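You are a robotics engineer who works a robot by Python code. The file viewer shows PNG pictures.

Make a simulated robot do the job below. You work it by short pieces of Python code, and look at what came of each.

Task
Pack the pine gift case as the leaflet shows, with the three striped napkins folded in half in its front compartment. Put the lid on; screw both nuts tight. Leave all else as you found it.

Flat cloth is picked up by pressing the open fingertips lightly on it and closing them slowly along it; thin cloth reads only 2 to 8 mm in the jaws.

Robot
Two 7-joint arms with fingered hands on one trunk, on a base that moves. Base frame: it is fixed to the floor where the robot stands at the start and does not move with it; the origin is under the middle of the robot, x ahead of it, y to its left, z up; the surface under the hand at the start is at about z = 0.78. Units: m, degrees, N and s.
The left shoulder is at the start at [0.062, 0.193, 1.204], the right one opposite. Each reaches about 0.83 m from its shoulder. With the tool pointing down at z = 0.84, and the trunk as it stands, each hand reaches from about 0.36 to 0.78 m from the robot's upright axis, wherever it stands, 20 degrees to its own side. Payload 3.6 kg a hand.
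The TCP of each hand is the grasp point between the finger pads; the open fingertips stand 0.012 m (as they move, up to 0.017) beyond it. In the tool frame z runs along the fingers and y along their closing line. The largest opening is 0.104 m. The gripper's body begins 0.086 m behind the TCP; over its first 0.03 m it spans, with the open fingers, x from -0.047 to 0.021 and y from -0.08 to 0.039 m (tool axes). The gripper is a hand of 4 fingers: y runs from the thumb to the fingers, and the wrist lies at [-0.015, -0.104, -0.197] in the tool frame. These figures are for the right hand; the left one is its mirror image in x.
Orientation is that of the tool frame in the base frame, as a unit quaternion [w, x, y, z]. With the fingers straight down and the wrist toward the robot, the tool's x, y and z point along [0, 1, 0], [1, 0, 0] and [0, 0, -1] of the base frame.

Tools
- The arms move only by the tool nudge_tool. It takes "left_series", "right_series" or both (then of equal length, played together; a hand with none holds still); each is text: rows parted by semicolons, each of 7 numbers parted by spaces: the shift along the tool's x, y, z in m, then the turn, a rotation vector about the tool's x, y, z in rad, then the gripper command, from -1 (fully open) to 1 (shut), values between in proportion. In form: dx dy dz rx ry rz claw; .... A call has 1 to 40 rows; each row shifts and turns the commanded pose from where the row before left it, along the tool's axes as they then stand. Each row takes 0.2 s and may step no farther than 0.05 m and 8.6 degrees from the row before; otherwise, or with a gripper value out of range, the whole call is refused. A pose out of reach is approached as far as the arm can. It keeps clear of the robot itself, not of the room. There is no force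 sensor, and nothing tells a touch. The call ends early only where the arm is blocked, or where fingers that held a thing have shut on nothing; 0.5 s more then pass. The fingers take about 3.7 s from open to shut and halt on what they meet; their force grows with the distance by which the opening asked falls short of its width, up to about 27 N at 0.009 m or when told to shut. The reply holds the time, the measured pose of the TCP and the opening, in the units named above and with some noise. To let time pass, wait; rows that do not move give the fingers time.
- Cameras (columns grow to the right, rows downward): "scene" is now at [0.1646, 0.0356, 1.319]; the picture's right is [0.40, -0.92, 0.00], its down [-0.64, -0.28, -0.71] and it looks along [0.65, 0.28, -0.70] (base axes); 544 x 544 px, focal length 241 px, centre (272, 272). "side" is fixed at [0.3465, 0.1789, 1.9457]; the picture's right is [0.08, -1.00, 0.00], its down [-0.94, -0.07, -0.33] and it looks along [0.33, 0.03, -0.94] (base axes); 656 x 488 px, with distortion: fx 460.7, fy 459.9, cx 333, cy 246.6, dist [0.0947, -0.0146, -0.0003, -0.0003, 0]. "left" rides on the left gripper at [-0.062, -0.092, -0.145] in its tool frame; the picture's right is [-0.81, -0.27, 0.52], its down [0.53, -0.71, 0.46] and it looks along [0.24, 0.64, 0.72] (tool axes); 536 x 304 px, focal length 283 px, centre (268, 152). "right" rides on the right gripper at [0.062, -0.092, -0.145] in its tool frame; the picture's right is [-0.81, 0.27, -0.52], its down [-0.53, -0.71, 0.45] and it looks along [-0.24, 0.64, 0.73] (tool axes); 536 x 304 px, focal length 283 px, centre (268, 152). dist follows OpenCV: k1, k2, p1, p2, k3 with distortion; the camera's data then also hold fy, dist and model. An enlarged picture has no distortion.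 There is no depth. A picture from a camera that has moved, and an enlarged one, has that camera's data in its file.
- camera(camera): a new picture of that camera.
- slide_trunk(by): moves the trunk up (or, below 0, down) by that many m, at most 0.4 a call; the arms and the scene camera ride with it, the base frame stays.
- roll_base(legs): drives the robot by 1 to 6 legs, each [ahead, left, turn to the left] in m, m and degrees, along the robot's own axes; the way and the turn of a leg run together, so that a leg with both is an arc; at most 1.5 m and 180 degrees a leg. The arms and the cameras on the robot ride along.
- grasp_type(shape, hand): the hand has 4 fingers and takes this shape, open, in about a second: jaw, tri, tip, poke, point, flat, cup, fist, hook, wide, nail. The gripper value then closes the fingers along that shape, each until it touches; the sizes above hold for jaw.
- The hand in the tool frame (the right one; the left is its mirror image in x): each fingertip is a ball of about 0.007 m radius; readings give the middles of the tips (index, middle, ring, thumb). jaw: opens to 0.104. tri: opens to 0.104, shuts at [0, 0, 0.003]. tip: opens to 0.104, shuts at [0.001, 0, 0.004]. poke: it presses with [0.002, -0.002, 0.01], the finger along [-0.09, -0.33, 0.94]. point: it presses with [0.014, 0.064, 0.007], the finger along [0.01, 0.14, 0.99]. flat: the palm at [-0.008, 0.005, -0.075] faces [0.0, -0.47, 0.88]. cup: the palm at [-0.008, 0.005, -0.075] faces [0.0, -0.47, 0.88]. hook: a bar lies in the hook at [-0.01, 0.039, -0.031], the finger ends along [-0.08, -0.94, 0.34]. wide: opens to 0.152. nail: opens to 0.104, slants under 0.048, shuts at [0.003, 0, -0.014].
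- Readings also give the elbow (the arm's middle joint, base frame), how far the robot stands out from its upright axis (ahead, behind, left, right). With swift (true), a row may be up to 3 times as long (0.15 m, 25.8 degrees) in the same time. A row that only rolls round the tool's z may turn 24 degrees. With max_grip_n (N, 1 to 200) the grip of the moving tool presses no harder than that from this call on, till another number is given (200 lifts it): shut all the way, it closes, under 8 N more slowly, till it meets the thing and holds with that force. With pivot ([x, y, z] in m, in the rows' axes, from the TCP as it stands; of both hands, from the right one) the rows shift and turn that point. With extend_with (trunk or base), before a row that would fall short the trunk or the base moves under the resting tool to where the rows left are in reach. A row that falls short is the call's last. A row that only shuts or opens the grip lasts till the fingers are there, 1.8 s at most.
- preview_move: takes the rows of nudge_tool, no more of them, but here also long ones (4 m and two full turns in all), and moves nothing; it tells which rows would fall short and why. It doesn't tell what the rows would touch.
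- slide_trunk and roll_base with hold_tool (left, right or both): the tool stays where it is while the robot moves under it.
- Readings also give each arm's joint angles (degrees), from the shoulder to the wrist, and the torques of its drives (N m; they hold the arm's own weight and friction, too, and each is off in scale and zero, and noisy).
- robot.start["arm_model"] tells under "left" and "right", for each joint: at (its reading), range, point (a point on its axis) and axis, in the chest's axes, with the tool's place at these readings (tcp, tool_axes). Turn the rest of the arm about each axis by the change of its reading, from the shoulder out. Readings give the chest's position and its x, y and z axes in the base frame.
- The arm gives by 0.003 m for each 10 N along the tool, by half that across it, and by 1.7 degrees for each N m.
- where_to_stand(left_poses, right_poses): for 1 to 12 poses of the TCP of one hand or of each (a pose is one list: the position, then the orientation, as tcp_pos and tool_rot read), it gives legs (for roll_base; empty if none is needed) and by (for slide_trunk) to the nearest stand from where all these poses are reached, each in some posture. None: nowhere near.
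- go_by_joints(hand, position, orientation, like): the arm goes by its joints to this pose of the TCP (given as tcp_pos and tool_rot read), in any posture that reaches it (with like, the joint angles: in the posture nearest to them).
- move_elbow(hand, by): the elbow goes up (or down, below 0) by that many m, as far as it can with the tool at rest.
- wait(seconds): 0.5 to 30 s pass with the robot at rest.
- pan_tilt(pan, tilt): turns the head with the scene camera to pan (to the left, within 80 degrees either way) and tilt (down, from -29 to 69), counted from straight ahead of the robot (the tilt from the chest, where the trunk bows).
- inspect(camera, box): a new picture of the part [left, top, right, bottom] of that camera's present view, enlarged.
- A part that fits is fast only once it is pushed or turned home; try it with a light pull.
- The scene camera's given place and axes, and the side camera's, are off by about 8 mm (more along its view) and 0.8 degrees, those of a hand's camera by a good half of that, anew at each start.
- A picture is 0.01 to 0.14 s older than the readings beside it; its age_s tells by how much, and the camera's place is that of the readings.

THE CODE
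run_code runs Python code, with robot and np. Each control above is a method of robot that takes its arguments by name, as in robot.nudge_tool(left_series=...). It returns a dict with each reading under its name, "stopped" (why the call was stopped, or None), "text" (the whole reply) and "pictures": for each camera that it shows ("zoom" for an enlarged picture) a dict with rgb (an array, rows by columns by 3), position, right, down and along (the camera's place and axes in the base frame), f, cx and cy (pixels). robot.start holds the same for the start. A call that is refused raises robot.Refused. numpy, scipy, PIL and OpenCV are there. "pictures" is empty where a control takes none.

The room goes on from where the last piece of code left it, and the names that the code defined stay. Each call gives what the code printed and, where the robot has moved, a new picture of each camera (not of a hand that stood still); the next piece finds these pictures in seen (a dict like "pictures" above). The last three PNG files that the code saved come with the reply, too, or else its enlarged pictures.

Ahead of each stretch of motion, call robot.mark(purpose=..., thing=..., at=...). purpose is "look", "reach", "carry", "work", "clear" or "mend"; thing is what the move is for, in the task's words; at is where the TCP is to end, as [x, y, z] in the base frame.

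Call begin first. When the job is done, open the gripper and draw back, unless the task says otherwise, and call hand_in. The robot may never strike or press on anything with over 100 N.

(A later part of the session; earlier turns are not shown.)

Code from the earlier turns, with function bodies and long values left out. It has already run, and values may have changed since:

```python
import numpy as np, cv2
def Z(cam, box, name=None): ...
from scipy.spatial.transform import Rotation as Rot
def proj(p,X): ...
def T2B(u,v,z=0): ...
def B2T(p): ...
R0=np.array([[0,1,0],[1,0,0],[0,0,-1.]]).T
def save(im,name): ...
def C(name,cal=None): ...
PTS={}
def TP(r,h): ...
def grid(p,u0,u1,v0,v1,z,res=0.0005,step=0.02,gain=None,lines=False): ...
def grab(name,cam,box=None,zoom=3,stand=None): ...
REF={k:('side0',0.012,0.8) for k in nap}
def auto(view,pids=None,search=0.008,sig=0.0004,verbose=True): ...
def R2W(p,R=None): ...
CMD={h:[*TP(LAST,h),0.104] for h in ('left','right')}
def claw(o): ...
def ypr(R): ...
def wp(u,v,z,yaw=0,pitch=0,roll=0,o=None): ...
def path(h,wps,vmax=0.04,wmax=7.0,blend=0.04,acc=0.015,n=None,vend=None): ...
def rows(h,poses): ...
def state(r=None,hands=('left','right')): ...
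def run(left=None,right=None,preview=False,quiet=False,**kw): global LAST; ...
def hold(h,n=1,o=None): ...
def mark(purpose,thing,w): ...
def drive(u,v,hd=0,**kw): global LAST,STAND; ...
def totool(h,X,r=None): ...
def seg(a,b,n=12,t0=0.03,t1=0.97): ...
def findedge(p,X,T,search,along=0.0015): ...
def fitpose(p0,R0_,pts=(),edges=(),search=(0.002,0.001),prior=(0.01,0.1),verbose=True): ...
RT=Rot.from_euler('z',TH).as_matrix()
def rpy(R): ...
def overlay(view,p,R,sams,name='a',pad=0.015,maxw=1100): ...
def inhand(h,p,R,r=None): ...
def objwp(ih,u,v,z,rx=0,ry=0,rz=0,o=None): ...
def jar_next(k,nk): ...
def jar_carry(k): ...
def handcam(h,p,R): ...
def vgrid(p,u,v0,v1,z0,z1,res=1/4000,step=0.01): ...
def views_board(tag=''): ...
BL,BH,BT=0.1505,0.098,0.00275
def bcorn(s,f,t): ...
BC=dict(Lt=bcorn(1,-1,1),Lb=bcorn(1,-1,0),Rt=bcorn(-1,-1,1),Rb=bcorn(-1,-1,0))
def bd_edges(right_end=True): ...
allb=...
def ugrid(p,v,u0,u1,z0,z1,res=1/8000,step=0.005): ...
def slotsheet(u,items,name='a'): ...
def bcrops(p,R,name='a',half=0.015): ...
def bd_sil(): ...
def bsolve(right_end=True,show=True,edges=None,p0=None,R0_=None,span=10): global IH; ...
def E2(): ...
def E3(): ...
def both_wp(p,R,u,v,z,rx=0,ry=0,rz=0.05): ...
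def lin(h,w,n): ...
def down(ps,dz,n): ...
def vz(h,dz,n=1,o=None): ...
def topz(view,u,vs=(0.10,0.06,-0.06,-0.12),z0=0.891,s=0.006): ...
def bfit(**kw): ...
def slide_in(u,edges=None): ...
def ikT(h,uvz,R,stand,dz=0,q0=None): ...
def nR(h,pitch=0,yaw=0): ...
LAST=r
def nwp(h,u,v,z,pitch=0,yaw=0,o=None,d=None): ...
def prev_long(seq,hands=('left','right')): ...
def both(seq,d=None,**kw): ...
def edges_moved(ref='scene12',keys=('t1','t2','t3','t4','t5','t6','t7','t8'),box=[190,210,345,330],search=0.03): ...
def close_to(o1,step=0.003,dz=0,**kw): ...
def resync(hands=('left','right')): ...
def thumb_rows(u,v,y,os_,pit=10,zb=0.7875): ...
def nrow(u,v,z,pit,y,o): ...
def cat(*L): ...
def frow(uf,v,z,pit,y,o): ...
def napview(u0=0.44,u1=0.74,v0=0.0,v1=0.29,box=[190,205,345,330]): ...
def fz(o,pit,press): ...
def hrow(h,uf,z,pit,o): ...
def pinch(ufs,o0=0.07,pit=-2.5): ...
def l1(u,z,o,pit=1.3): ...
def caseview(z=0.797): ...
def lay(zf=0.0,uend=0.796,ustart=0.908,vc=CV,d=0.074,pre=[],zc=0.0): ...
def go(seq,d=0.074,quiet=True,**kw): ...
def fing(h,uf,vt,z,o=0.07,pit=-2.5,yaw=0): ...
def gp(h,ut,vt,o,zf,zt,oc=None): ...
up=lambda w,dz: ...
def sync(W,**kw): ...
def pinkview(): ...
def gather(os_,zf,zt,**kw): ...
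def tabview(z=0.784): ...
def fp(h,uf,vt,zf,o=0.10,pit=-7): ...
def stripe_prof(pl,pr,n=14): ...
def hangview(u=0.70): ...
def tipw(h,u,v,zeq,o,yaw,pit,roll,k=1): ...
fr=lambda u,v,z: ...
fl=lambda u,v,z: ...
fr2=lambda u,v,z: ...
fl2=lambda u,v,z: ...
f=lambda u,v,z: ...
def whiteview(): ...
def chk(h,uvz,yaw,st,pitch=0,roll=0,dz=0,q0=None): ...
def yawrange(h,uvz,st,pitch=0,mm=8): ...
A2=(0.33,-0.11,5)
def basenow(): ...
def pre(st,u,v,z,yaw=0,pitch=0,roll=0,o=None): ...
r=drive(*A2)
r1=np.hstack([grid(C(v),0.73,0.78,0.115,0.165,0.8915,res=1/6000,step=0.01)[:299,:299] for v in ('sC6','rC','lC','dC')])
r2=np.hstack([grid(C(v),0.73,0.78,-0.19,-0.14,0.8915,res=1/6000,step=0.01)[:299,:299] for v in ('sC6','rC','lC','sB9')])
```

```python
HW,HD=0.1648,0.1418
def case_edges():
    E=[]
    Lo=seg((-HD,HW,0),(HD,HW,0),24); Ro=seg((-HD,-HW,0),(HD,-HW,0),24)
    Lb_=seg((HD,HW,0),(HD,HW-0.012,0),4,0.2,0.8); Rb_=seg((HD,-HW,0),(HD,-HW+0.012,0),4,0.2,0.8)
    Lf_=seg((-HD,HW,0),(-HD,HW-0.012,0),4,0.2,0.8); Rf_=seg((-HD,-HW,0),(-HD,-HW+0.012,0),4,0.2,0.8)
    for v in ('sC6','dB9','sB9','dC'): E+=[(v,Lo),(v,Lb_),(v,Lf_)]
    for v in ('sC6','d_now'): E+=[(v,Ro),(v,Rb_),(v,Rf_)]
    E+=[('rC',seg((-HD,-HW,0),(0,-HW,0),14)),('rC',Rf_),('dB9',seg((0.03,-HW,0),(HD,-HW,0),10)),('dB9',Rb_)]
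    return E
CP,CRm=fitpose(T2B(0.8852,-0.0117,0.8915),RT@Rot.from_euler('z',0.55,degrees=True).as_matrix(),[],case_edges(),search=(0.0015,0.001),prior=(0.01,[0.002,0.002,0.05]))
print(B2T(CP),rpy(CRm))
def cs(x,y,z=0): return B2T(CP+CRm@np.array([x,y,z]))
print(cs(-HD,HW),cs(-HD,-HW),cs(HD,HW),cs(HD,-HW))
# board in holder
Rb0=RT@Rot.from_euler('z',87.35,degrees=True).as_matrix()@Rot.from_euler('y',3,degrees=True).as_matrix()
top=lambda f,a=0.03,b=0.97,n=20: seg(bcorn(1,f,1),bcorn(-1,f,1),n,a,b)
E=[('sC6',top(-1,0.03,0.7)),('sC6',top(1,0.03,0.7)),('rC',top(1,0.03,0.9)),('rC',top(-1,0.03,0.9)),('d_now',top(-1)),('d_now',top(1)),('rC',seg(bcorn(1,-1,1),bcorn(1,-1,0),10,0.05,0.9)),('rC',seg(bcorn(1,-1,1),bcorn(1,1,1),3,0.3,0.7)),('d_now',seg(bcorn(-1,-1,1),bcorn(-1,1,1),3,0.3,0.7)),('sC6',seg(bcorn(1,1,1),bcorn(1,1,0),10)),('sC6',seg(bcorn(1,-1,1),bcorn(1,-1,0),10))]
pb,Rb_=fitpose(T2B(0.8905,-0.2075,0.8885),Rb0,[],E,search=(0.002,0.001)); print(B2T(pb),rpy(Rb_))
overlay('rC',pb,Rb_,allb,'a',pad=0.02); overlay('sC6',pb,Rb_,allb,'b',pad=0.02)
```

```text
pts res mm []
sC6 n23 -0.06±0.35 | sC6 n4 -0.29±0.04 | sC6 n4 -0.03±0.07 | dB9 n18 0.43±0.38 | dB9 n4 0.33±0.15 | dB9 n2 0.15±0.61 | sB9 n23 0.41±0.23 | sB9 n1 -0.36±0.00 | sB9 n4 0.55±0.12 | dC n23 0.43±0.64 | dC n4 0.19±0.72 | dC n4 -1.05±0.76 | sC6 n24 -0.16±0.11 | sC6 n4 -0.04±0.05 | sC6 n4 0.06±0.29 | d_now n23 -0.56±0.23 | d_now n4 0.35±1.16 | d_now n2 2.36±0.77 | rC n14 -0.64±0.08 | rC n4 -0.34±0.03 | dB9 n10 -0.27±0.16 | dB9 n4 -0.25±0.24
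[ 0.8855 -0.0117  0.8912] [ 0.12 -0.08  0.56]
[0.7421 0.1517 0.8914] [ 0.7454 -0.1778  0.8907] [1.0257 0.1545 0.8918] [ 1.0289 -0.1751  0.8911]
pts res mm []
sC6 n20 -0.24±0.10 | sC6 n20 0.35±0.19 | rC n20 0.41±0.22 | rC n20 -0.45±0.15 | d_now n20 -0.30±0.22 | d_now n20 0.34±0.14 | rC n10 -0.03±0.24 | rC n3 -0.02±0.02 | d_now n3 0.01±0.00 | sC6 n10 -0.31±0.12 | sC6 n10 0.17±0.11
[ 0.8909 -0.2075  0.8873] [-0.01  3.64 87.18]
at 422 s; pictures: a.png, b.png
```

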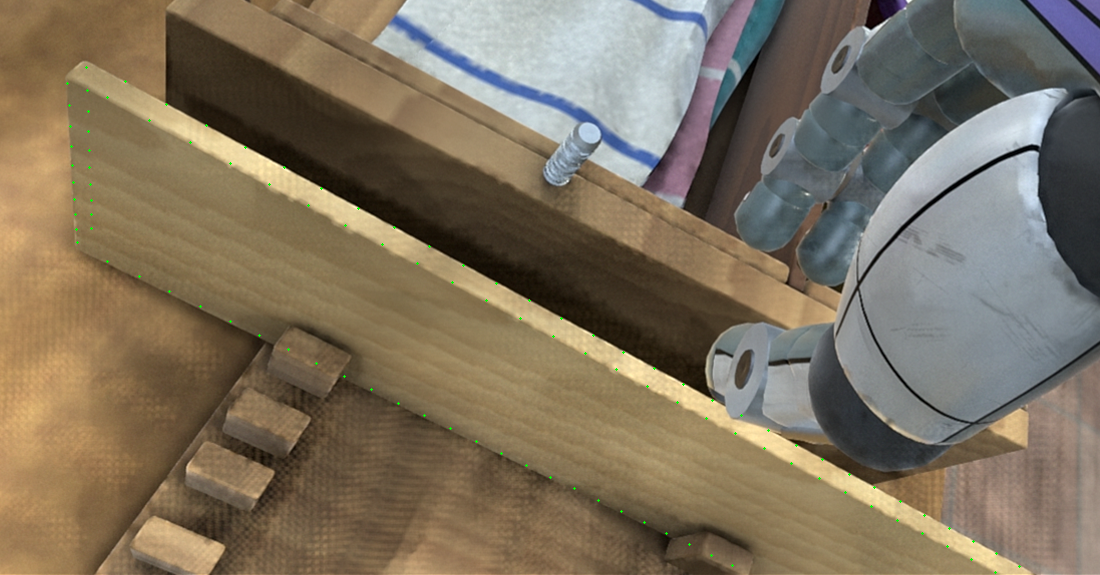

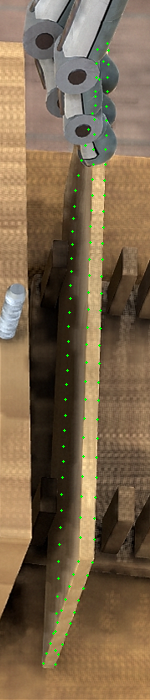

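```python
grab('sf','scene',[310,85,400,175],6)
save(np.hstack([vgrid(C('sf'),u,-0.26,-0.15,0.935,1.05,res=1/5000) for u in (0.88,0.91)]),'a')
print(LAST['right_fingertips']); state(None,['right'])
```

```text
[[0.007, 0.0156, 0.0042], [-0.0111, 0.0176, 0.0043], [-0.028, 0.0162, -0.0003], [-0.0001, -0.0169, 0.004]]
right uvz [ 0.8916 -0.2069  0.9609] ypr [87.1  0.   0.1] open 0.0195 err_uvz_mm [0. 0. 0.] rot 0.0 q [107.  47. -86.  82. 114. -63. -54.] elb [ 0.66 -0.48  1.17]
t 421.6 stopped None base [0.3516, -0.0086, 21.7] chest [0.3913, 0.0094, 1.2132]
at 422 s; pictures: a.png
```

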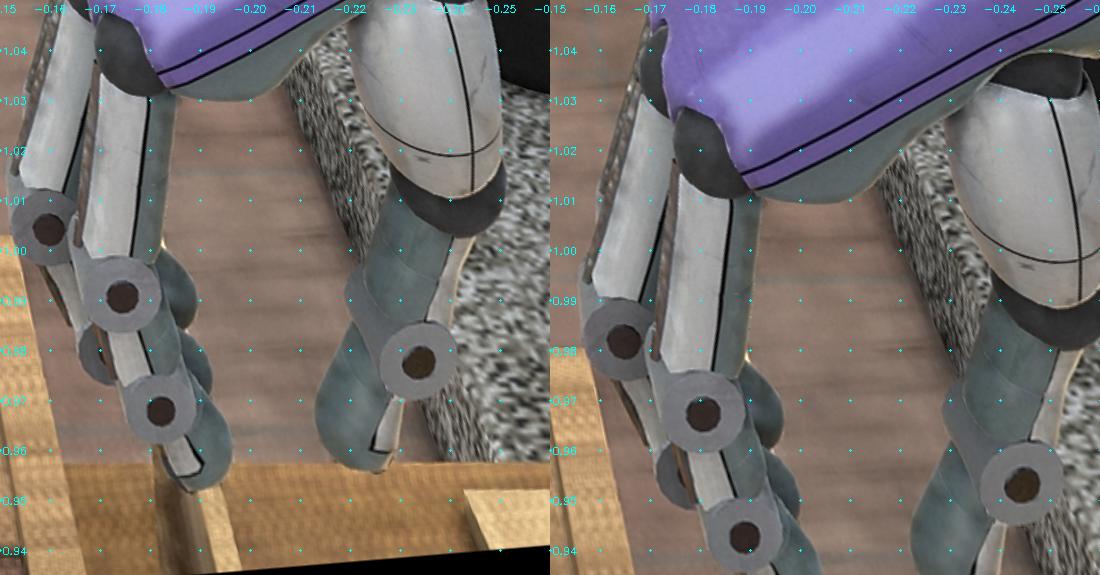

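```python
w1=wp(0.891,-0.2100,0.905,87.3,2,0,0.015); w2=wp(0.891,-0.2105,0.8915,87.3,2,0,0.015); w3=wp(0.891,-0.2145,0.886,87.3,2,0,0.015); w4=wp(0.891,-0.2155,0.877,87.3,2,0,0.015)
mark('reach','front wall of the gift case',w4)
pth=path('right',[w1],vmax=0.025,acc=0.012,vend=0.02)
pth+=[(0.5*(w1[0]+w2[0]),w2[1],0.015),w2,(0.5*(w2[0]+w3[0]),w3[1],0.015),w3,(0.5*(w3[0]+w4[0]),w4[1],0.015),w4]
r=run(right=pth,max_grip_n=8)
print(r['right_fingertips'],r['right_joint torques'])
grab('sf','scene',[290,120,380,210],6)
save(np.hstack([vgrid(C('sf'),u,-0.26,-0.15,0.84,0.96,res=1/5000) for u in (0.885,)]),'a')
```

```text
NOTE ["right joints allow a turn about the tool's z of: [220.0, -110.0]"]
right uvz [ 0.8915 -0.216   0.8776] ypr [87.1  2.  -0.2] open 0.0155 err_uvz_mm [ 0.5 -0.5  0.6] rot 0.35 q [ 96.  46. -86.  77. 115. -57. -64.] elb [ 0.66 -0.47  1.13]
t 423.9 stopped None base [0.3517, -0.0087, 21.7] chest [0.3909, 0.0089, 1.2137]
[[0.0056, 0.0139, 0.0047], [-0.0111, 0.0129, 0.0034], [-0.0277, 0.0154, 0.0], [-0.0001, -0.0154, 0.0032]] [12.79, 0.43, 5.73, 2.05, 0.67, 0.29, 0.01]
at 424 s; pictures: scene, right, side, a.png
```

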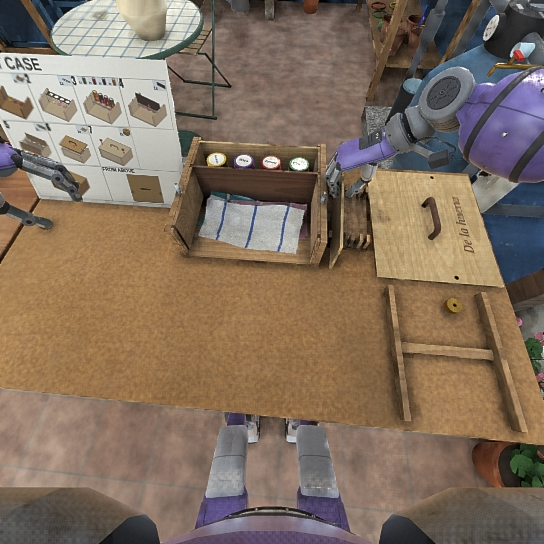

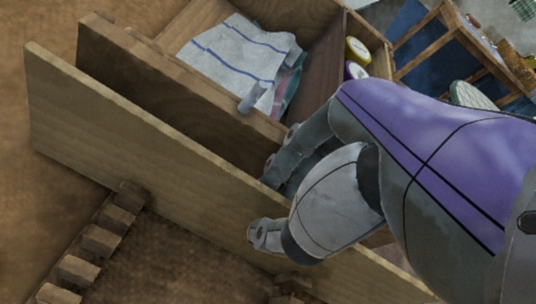

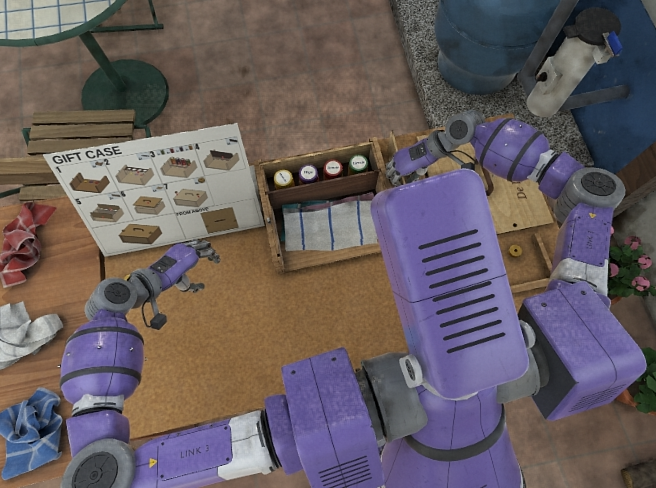

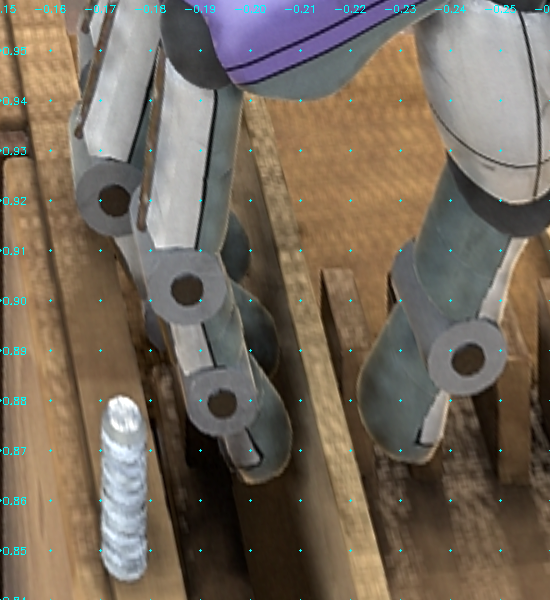

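```python
print(claw(0),claw(0.015))
mark('reach','front wall of the gift case',wp(0.891,-0.214,0.877))
r=run(right=hold('right',1,o=0.0),max_grip_n=8); print(r['right_fingertips'])
if 0.001<r['right_opening']<0.009:
    wl_=wp(0.891,-0.2155,1.0,87.3,1,0)
    mark('carry','front wall of the gift case',wl_)
    r=run(right=path('right',[wp(0.891,-0.2150,0.90,87.3,2,0),wl_],vmax=0.03,acc=0.008,vend=0.02)); print(r['right_fingertips'])
```

```text
1.0 0.7115384615384615
NOTE ["right joints allow a turn about the tool's z of: [220.0, -110.0]"]
right uvz [ 0.8911 -0.2154  0.8768] ypr [87.3  1.9 -0.2] open 0.0025 err_uvz_mm [ 0.1  0.1 -0.2] rot 0.24 q [ 96.  46. -86.  77. 114. -57. -64.] elb [ 0.66 -0.47  1.13]
t 425.3 stopped None base [0.3517, -0.0087, 21.7] chest [0.3909, 0.0093, 1.2137]
[[0.0053, 0.0083, 0.0032], [-0.0116, 0.0084, 0.0047], [-0.0277, 0.0085, 0.0005], [-0.0006, -0.0098, 0.0033]]
NOTE ["right joints allow a turn about the tool's z of: [230.0, -120.0]"]
right uvz [ 0.891  -0.2162  1.0004] ypr [87.2  0.8 -0.1] open 0.0027 err_uvz_mm [ 0.  -0.7  0.4] rot 0.26 q [110.  49. -84.  83. 116. -67. -53.] elb [ 0.66 -0.49  1.19]
t 427.0 stopped None base [0.3517, -0.0087, 21.7] chest [0.3912, 0.0094, 1.2129]
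[[0.0053, 0.0081, 0.0038], [-0.0114, 0.0068, 0.0038], [-0.0273, 0.0062, 0.0005], [-0.0001, -0.0081, 0.0031]]
at 427 s; pictures: scene, right, side
```

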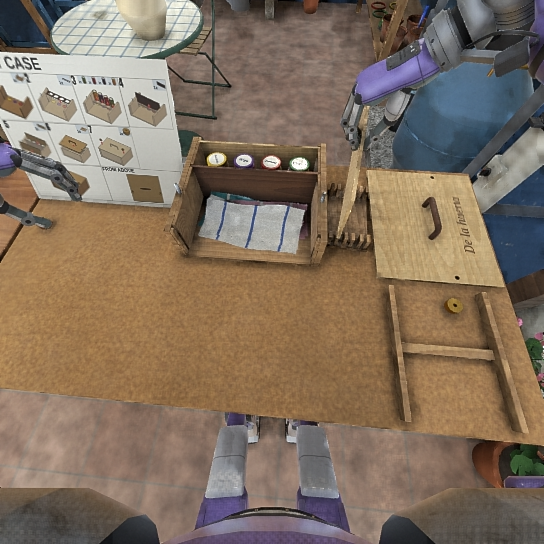

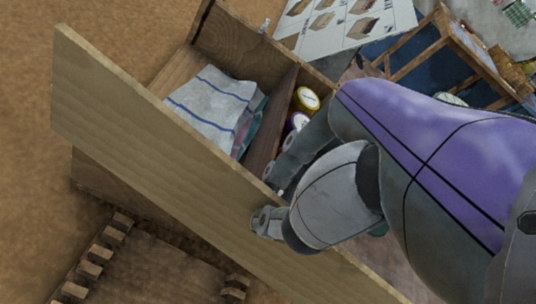

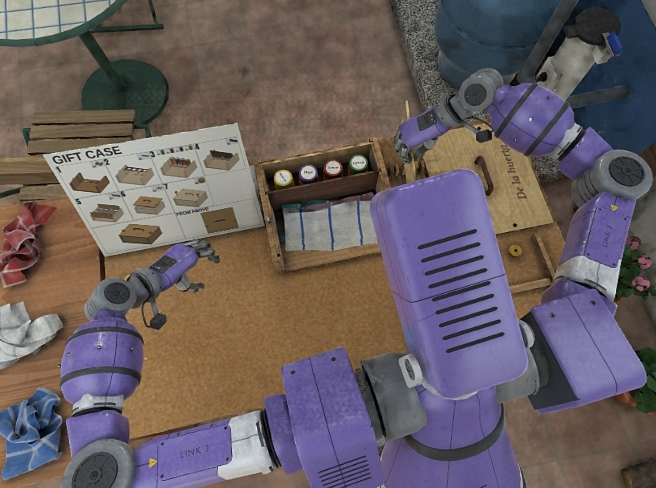

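```python
IH=(np.array([0,-0.0015,-0.0108]),R0.T@Rot.from_euler('z',-4,degrees=True).as_matrix())
grab('sb','scene',[325,0,420,245],4); grab('rb','right',None,3)
E=[('rb',seg(bcorn(1,1,1),bcorn(-1,1,1),14,0.02,0.42)),('rb',seg(bcorn(1,-1,0),bcorn(-1,-1,0),24,0.02,0.5)),('rb',seg(bcorn(1,-1,1),bcorn(1,-1,0),10,0.05,0.9)),
   ('sb',seg(bcorn(1,1,0),bcorn(-1,1,0),14,0.02,0.5)),('sb',seg(bcorn(1,-1,1),bcorn(1,-1,0),10)),('sb',seg(bcorn(1,1,1),bcorn(1,1,0),10)),('sb',seg(bcorn(1,-1,1),bcorn(-1,-1,1),10,0.02,0.3))]
p,R=bsolve(edges=E,span=10); overlay('rb',p,R,allb,'b',pad=0.02)
```

```text
pts res mm []
rb n9 -0.89±0.17 | rb n24 0.22±0.23 | rb n10 -0.14±0.39 | sb n14 -0.36±0.28 | sb n10 0.30±0.57 | sb n10 -0.66±0.43 | sb n10 0.01±0.08
fit 52 / 92 [ 0.891  -0.2173  1.0079] [ 1.75  0.44 79.88] [-0.     -0.001  -0.0075]
Lb [ 0.7398 -0.191   0.9146]
Rb [ 1.036  -0.2439  0.9054]
in hand [ 1.742   1.24   -7.2853]
at 427 s; pictures: a.png, b.png
```

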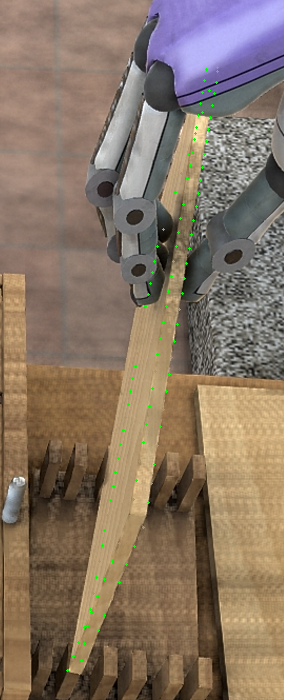

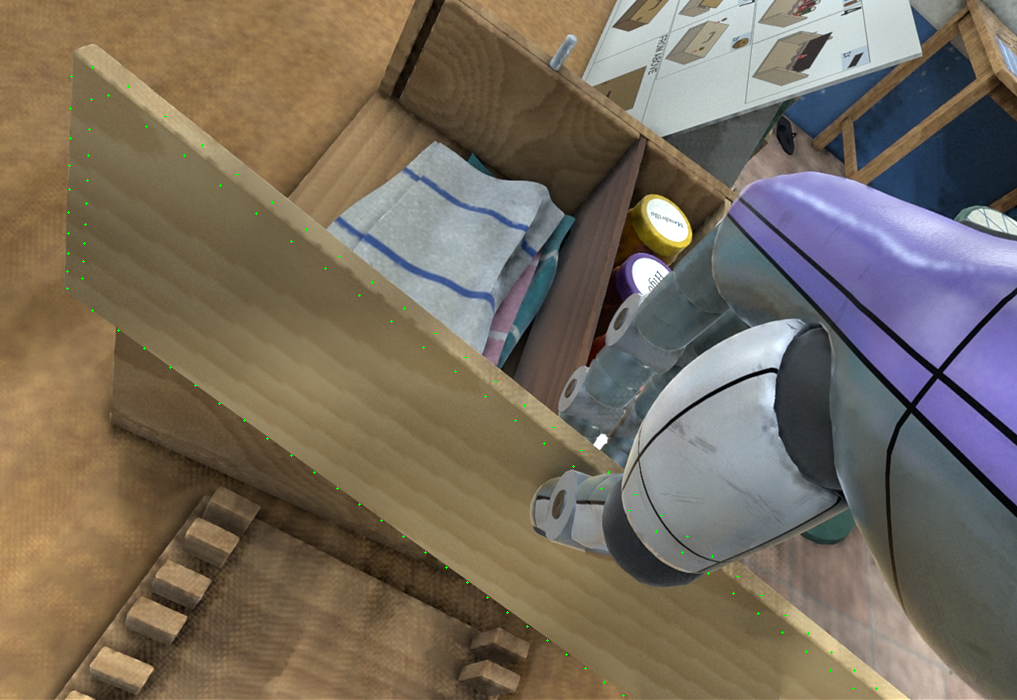

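```python
def bscore(E,cams,p,R):
    n=0;tot=0
    for v,sam in E:
        for m,t in sam:
            tot+=1; e=findedge(cams[v],p+R@m,R@t,0.001)
            if e and abs((proj(cams[v],p+R@m)[0]-e[0])@e[1])/e[2]<0.0004: n+=1
    return n,tot
def bmulti(E,yaws,rxs,rys=(0,),ih=None):
    global IH
    cams={v:C(v) for v,_ in E}; tp,tR=R2W(*TP(LAST,'right')); out=[]
    for y in yaws:
        for a in rxs:
            for b in rys:
                Rl=R0.T@Rot.from_euler('xyz',[a,b,y],degrees=True).as_matrix(); pl=np.array([0,-0.0008,0.0035])+Rl@np.array([0,0,0.0143])
                p,R=fitpose(tp+tR@pl,tR@Rl,[],E,search=(0.0025,0.0012),verbose=False); out.append((bscore(E,cams,p,R),p,R))
    out.sort(key=lambda o:-o[0][0]); (n,tot),p,R=out[0]; p,R=fitpose(p,R,[],E,search=(0.001,))
    print('fit',n,'/',tot,[o[0][0] for o in out[:6]],B2T(p),rpy(R),totool('right',p)); IH=inhand('right',p,R)
    for k in ('Lb','Rb'): print(k,B2T(p+R@(np.array(BC[k])*[0,1,1])))
    print('in hand',Rot.from_matrix(R0@IH[1]).as_euler('xyz',degrees=True)); return p,R
E=[('rb',seg(bcorn(1,1,1),bcorn(-1,1,1),14,0.02,0.42)),('rb',seg(bcorn(1,1,1),bcorn(-1,1,1),6,0.62,0.72)),('rb',seg(bcorn(1,-1,0),bcorn(-1,-1,0),24,0.02,0.5)),('rb',seg(bcorn(1,-1,1),bcorn(1,-1,0),10,0.05,0.9)),
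   ('sb',seg(bcorn(1,1,0),bcorn(-1,1,0),14,0.02,0.5)),('sb',seg(bcorn(1,-1,1),bcorn(1,-1,0),10)),('sb',seg(bcorn(1,1,1),bcorn(1,1,0),10)),('sb',seg(bcorn(1,-1,1),bcorn(-1,-1,1),10,0.02,0.3))]
p,R=bmulti(E,(-8,-6,-4),(-1,1,3),(-2,1,4)); overlay('sb',p,R,allb,'a',pad=0.02); overlay('rb',p,R,allb,'b',pad=0.02)
```

```text
pts res mm []
rb n1 1.19±0.00 | rb n2 0.85±0.58 | rb n24 -0.09±0.04 | rb n10 -0.08±0.25 | sb n14 0.10±0.47 | sb n10 0.22±0.30 | sb n10 -0.61±0.35 | sb n10 -0.38±0.06
fit 58 / 98 [58, 53, 53, 52, 51, 50] [ 0.8911 -0.2163  1.0095] [ 1.7   1.04 80.05] [-0.0001 -0.     -0.0091]
Lb [ 0.7398 -0.1915  0.916 ]
Rb [ 1.0361 -0.2437  0.9071]
in hand [ 1.6919  1.8394 -7.1197]
at 427 s; pictures: a.png, b.png
```

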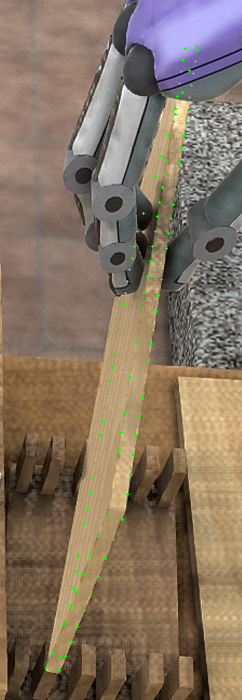

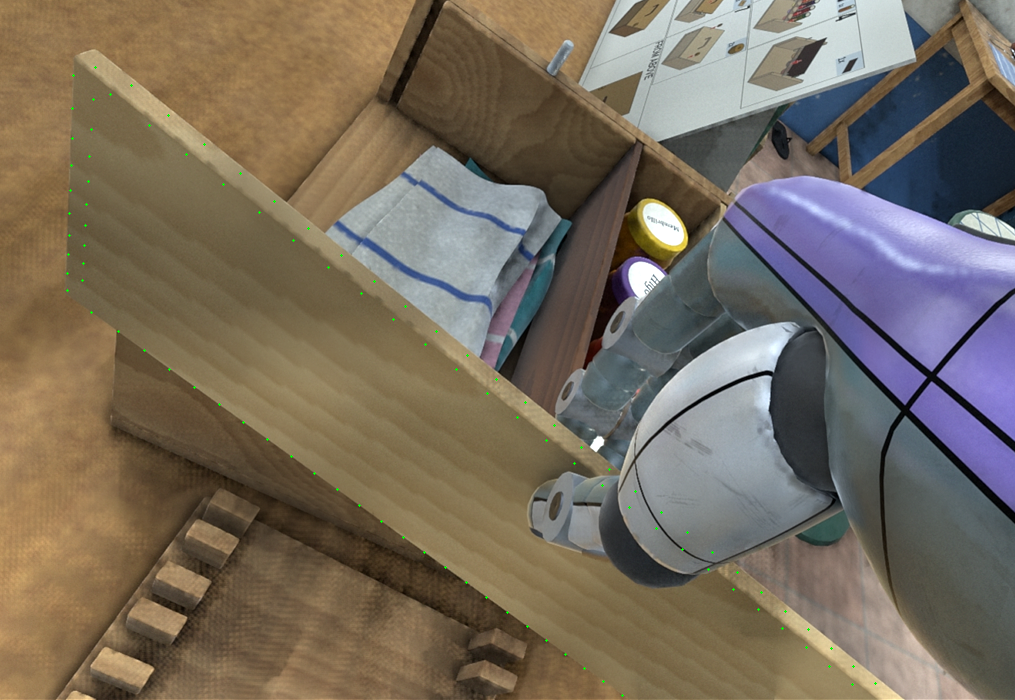

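```python
FS=dict(u=0.7572,v=-0.0131,yaw=0.57)
wh=objwp(IH,FS['u'],FS['v'],0.8915+0.010+BH,0,0,FS['yaw'])
pw,Rw=R2W(wh[0],wh[1]); print(B2T(pw),ypr(Rw))
pth=path('right',[wp(0.885,-0.205,1.035,82,0,0),wp(0.768,-0.03,1.035,14,0,0),wh],vmax=0.03,wmax=5.5,acc=0.008,vend=0.006)
r=robot.preview_move(right_series=rows('right',pth)); print(len(pth),r['text'][:100])
if 'every row is in reach' in r['text']:
    mark('carry','front wall of the gift case',wh); r=run(right=pth); print(r['right_fingertips'])
```

```text
[ 0.7575 -0.0133  0.9904] [ 7.7437  1.6146 -1.9075]
19 every row is in reach
right fingertips at the last pose, as now bent (base frame): [[0.736, 0.21, 0.
NOTE ["right joints allow a turn about the tool's z of: [80.0, -250.0]"]
right uvz [ 0.7577 -0.0138  0.9906] ypr [ 7.9  1.7 -1.8] open 0.0032 err_uvz_mm [ 0.2 -0.5  0.2] rot 0.2 q [121.  14. -99. 121.  54. -92. 105.] elb [ 0.72 -0.31  1.23]
t 431.2 stopped None base [0.3517, -0.0087, 21.7] chest [0.3913, 0.0095, 1.2127]
[[0.0053, 0.0089, 0.0037], [-0.0107, 0.0069, 0.0023], [-0.0283, 0.0054, 0.0001], [-0.0003, -0.0093, 0.0025]]
at 431 s; pictures: scene, right, side
```

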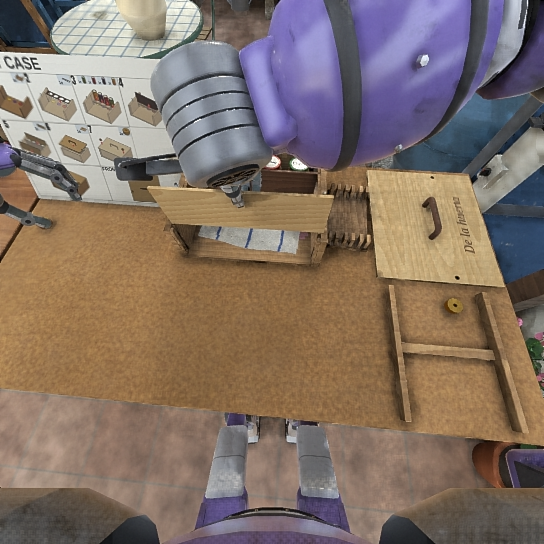

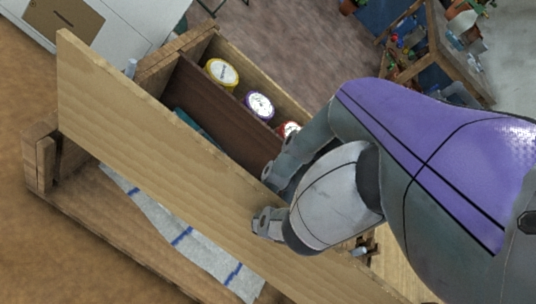

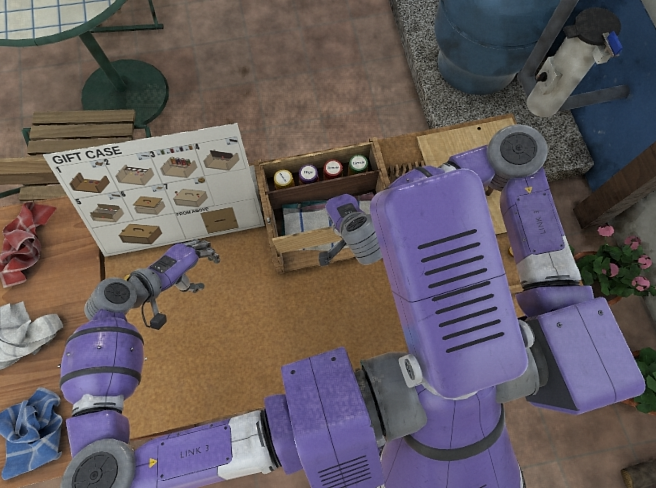

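```python
def bgrab():
    grab('sb','scene',[140,175,345,270],6); grab('rb','right',None,3); grab('lb','left',[290,0,480,170],4); grab('db','side',[260,215,340,275],6)
EF=[('sb',seg(bcorn(1,-1,0),bcorn(-1,-1,0),24)),('sb',seg(bcorn(1,1,1),bcorn(-1,1,1),8,0.02,0.3)),('sb',seg(bcorn(1,1,1),bcorn(-1,1,1),10,0.62,0.98)),('sb',seg(bcorn(1,-1,1),bcorn(1,-1,0),10)),('sb',seg(bcorn(-1,-1,1),bcorn(-1,-1,0),10)),
    ('rb',seg(bcorn(1,1,1),bcorn(-1,1,1),14,0.02,0.42)),('rb',seg(bcorn(1,-1,0),bcorn(-1,-1,0),24,0.02,0.6)),('rb',seg(bcorn(1,-1,1),bcorn(1,-1,0),10,0.05,0.9)),
    ('lb',seg(bcorn(1,-1,0),bcorn(-1,-1,0),20)),('lb',seg(bcorn(1,1,1),bcorn(1,1,0),10)),('db',seg(bcorn(1,1,1),bcorn(-1,1,1),10,0.02,0.3)),('db',seg(bcorn(1,-1,0),bcorn(-1,-1,0),10,0.02,0.3))]
bgrab()
p,R=bmulti(EF,(-12,-10,-8,-6),(0,2),(0,3))
overlay('sb',p,R,allb,'a',pad=0.02); overlay('lb',p,R,allb,'b',pad=0.02); overlay('rb',p,R,allb,'c',pad=0.02)
```

```text
pts res mm []
sb n24 -0.18±0.16 | sb n8 -0.10±0.08 | sb n10 -0.06±0.09 | sb n10 -0.20±0.18 | sb n10 -0.01±0.31 | rb n14 0.08±0.31 | rb n24 -0.00±0.15 | rb n10 0.18±0.14 | lb n19 0.34±0.07 | lb n10 0.02±0.16 | db n10 0.16±0.15 | db n9 -0.10±0.25
fit 142 / 160 [142, 142, 142, 117, 116, 71] [ 0.757  -0.0133  1.0019] [-1.73 -1.04 -0.33] [ 0.0003 -0.0003 -0.0113]
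Lb [0.7597 0.1342 0.8994]
Rb [ 0.7579 -0.1666  0.9085]
in hand [-0.2139  0.8835 -8.1659]
at 431 s; pictures: a.png, b.png, c.png
```

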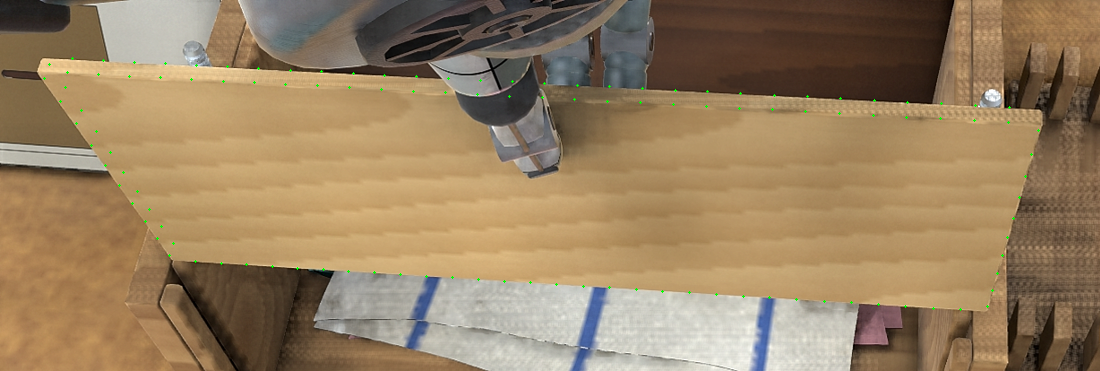

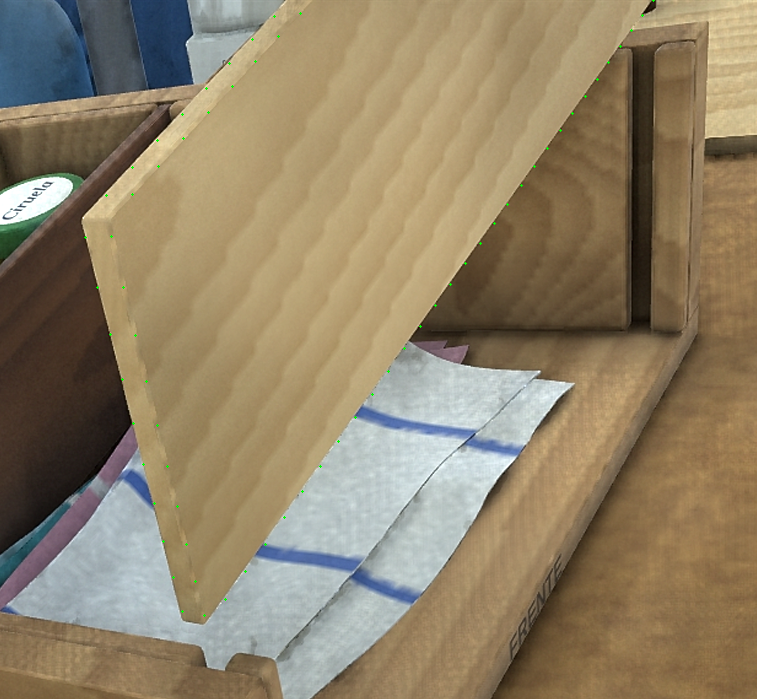

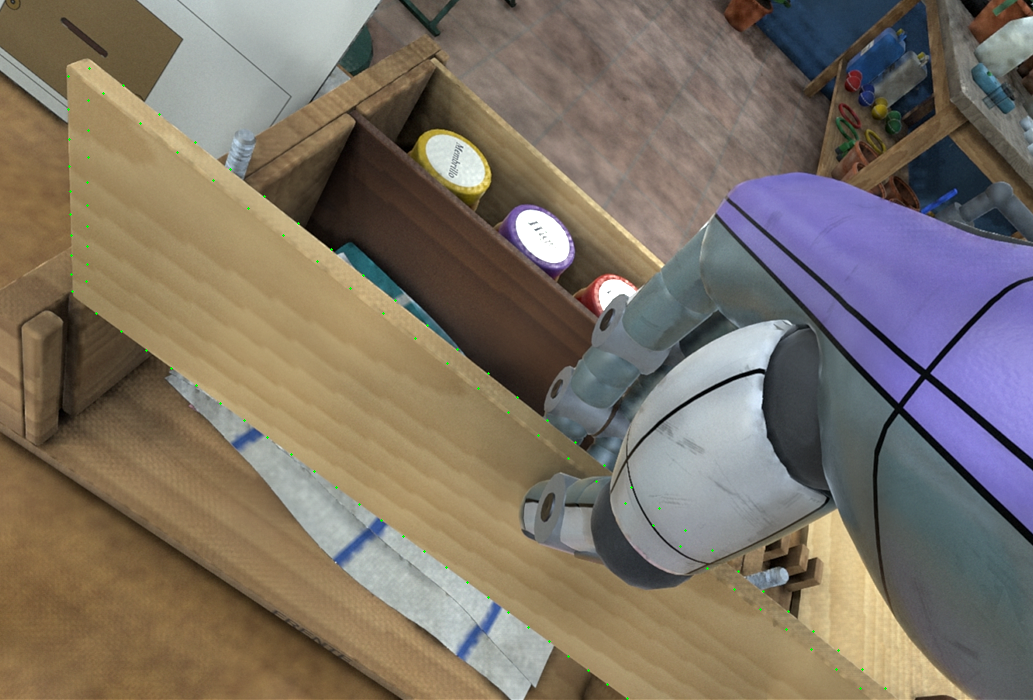

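```python
w=objwp(IH,FS['u'],FS['v'],0.8915+0.002+BH,0,0,FS['yaw'])
mark('carry','front wall of the gift case',w)
r=run(right=lin('right',w,3)); print(r['right_fingertips'])
bgrab(); p,R=bsolve(edges=EF,span=4,show=False)
save(np.hstack([cv2.resize(Z('left',[335,105,385,155])['rgb'],None,fx=1.5,fy=1.5),cv2.resize(Z('right',[25,105,85,165])['rgb'],None,fx=1.5,fy=1.5)]),'a')
save(Z('scene',[300,215,345,260])['rgb'],'b')
```

```text
NOTE ["right joints allow a turn about the tool's z of: [80.0, -250.0]"]
right uvz [ 0.7572 -0.0131  0.9799] ypr [8.6 1.2 0.1] open 0.0032 err_uvz_mm [-0.5  0.2 -0.3] rot 0.32 q [ 119.   16. -100.  122.   52.  -90.  105.] elb [ 0.72 -0.32  1.22]
t 432.3 stopped None base [0.3517, -0.0087, 21.7] chest [0.3913, 0.0094, 1.2127]
[[0.0053, 0.0089, 0.0037], [-0.0107, 0.0069, 0.0023], [-0.0283, 0.0054, 0.0001], [-0.0003, -0.0093, 0.0025]]
pts res mm []
sb n24 -0.16±0.09 | sb n8 -0.16±0.07 | sb n10 -0.07±0.04 | sb n10 -0.21±0.19 | sb n10 -0.00±0.05 | rb n13 0.13±0.51 | rb n24 -0.00±0.22 | rb n10 0.16±0.15 | lb n20 0.28±0.08 | lb n10 -0.00±0.13 | db n10 0.08±0.11 | db n10 0.09±0.49
fit 146 / 160 [ 0.7568 -0.013   0.991 ] [ 0.04 -0.24  0.54] [ 0.0002 -0.0001 -0.0111]
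Lb [0.7558 0.1376 0.8931]
Rb [ 0.7587 -0.1634  0.8929]
in hand [-0.1951  0.9116 -8.0279]
at 432 s; pictures: scene, right, side, a.png, b.png
```

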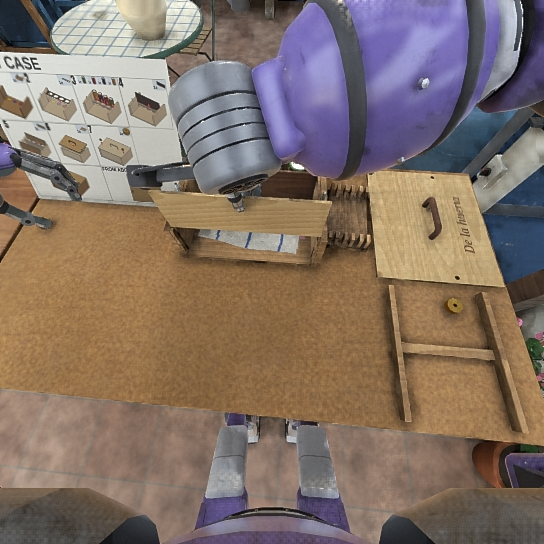

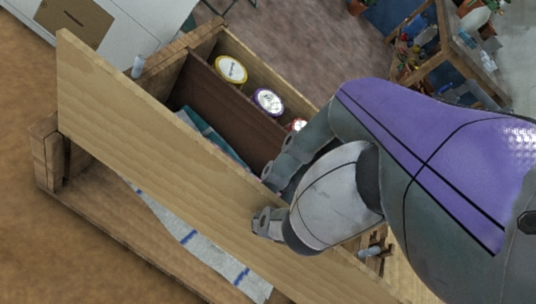

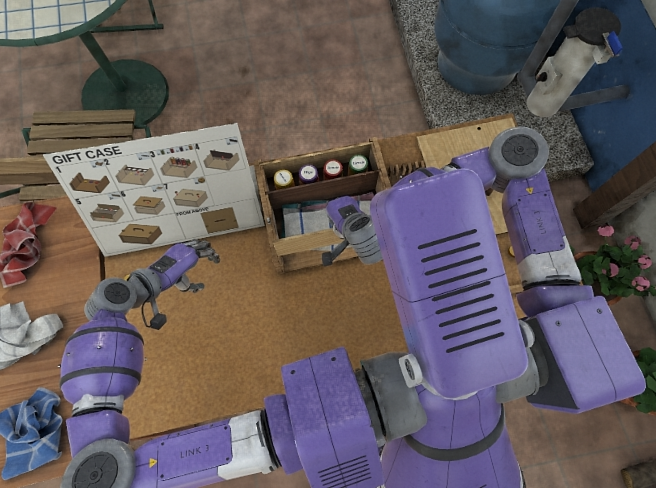

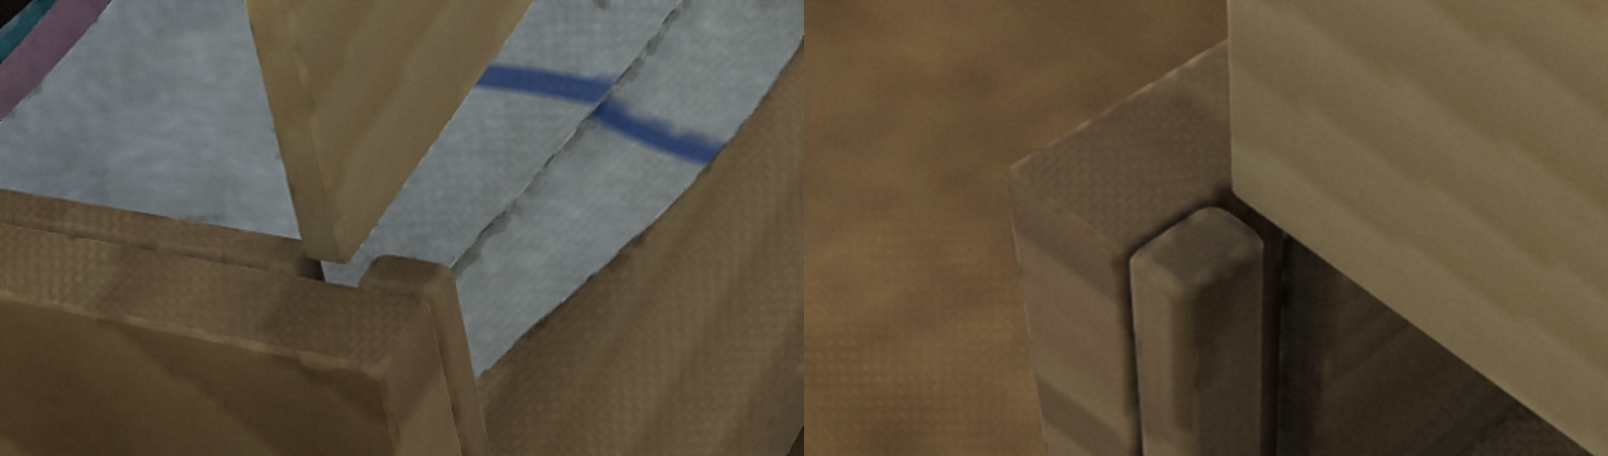

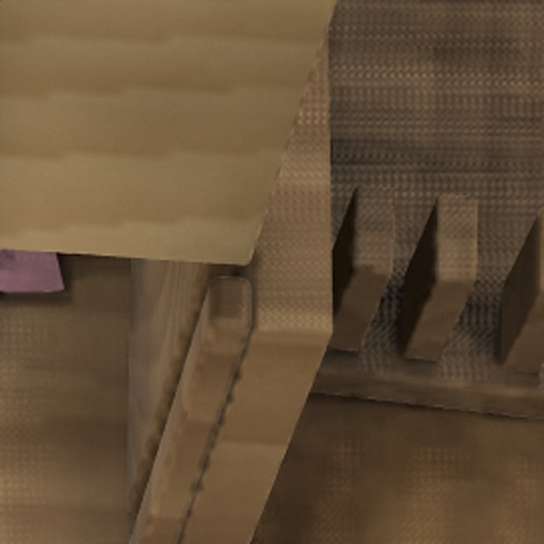

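```python
w=objwp(IH,FS['u'],FS['v'],0.8915-0.012+BH,0,0,FS['yaw'])
mark('carry','front wall of the gift case',objwp(IH,FS['u'],FS['v'],0.8908,0,0,FS['yaw']))
r=run(right=lin('right',w,3))
bgrab(); p,R=bsolve(edges=EF,span=4,show=False)
z=[B2T(p+R@(np.array(BC[k])*[0,1,1]))[2] for k in ('Lb','Rb')]; print(z)
if max(z)<0.884:
    c=CMD['right']; tz=totool('right',p)[2]
    wr=(c[0]+[0,0,0.8908+tz-0.002-c[0][2]],c[1],None)
    r=run(right=path('right',[wr],vmax=0.014,acc=0.007,vend=0.004)); print(r['right_fingertips'],r['right_joint torques'])
    grab('sb','scene',[160,195,345,275],6); save(Z('scene',[160,150,345,300])['rgb'],'a')
```

```text
NOTE ["right joints allow a turn about the tool's z of: [80.0, -250.0]"]
right uvz [ 0.7574 -0.0135  0.9663] ypr [8.6 1.2 0.1] open 0.0032 err_uvz_mm [-0.1 -0.3 -0.1] rot 0.25 q [ 118.   16. -101.  121.   50.  -90.  106.] elb [ 0.73 -0.32  1.21]
t 433.2 stopped None base [0.3517, -0.0087, 21.7] chest [0.3913, 0.0094, 1.2126]
pts res mm []
sb n24 -0.21±0.08 | sb n7 -0.14±0.30 | sb n8 -0.17±0.75 | sb n10 -0.23±0.23 | sb n9 -0.05±0.19 | rb n14 0.10±0.11 | rb n23 -0.01±0.08 | rb n10 0.16±0.35 | lb n20 0.22±0.32 | lb n10 0.13±0.27 | db n10 0.14±0.08 | db n9 0.06±0.00
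fit 141 / 160 [ 0.757  -0.0133  0.9775] [-0.04 -0.2   0.51] [ 0.0002 -0.0002 -0.0112]
Lb [0.756  0.1371 0.8794]
Rb [ 0.7587 -0.1639  0.8796]
in hand [-0.2769  0.9569 -8.056 ]
[np.float64(0.8793807429367417), np.float64(0.879603907344353)]
NOTE ["right joints allow a turn about the tool's z of: [90.0, -80.0]"]
right uvz [ 0.7578 -0.0131  0.8783] ypr [8.6 1.2 0.1] open 0.0035 err_uvz_mm [0.3 0.1 0.7] rot 0.25 q [ 109.   14. -110.  116.   37.  -84.  110.] elb [ 0.72 -0.31  1.16]
t 435.3 stopped None base [0.3517, -0.0087, 21.7] chest [0.3911, 0.0093, 1.2134]
[[0.0053, 0.0089, 0.0037], [-0.0107, 0.0069, 0.0023], [-0.0283, 0.0054, 0.0001], [-0.0003, -0.0093, 0.0025]] [12.33, -1.43, 5.64, 1.4, -0.61, -0.2, 0.1]
at 435 s; pictures: scene, right, side, a.png
```

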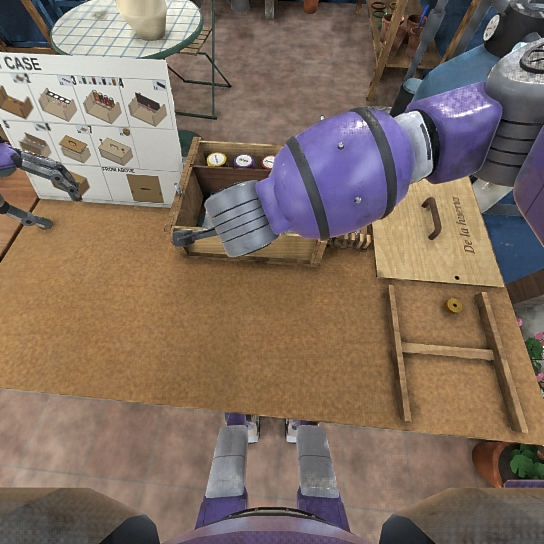

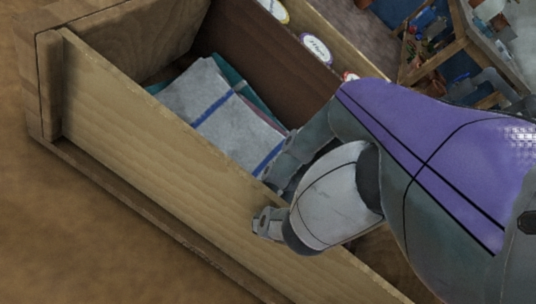

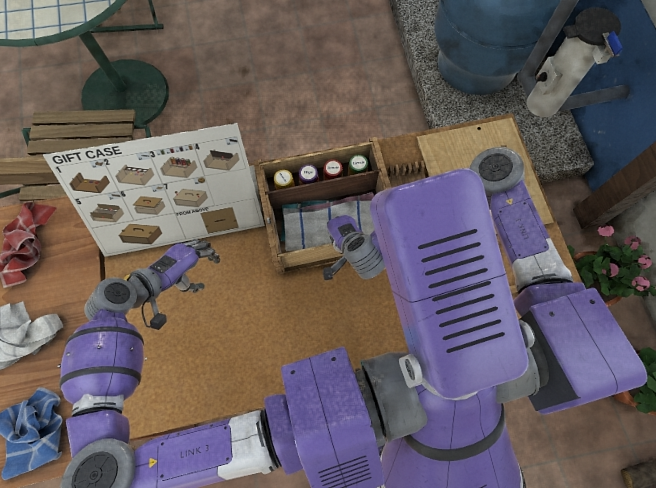

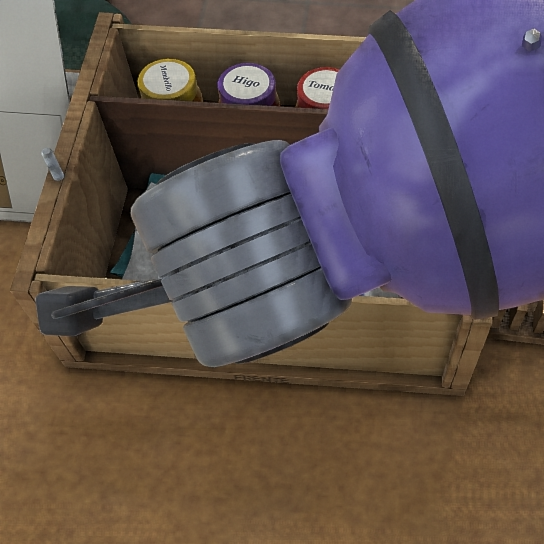

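```python
a=Z('right',[20,0,120,70])['rgb']; b=Z('left',[330,100,400,165])['rgb']
save(np.hstack([a[:304],b[:304]]),'a')
ims=[ugrid(C('sC'),-0.4557,0.83,0.97,0.78,0.84,res=1/6000,step=0.01)]
grab('sH','scene',[365,160,505,295],6)
ims=[ugrid(C(v),-0.4557,0.83,0.97,0.78,0.84,res=1/6000,step=0.01) for v in ('sH','sB9')]
save(np.vstack(ims),'b')
save(np.hstack([grid(C(v),0.83,0.97,-0.49,-0.42,0.819,res=1/5000,step=0.01)[:699,:349] for v in ('sH','dl','sB9')]),'c')
```

```text
at 435 s; pictures: a.png, b.png, c.png
```

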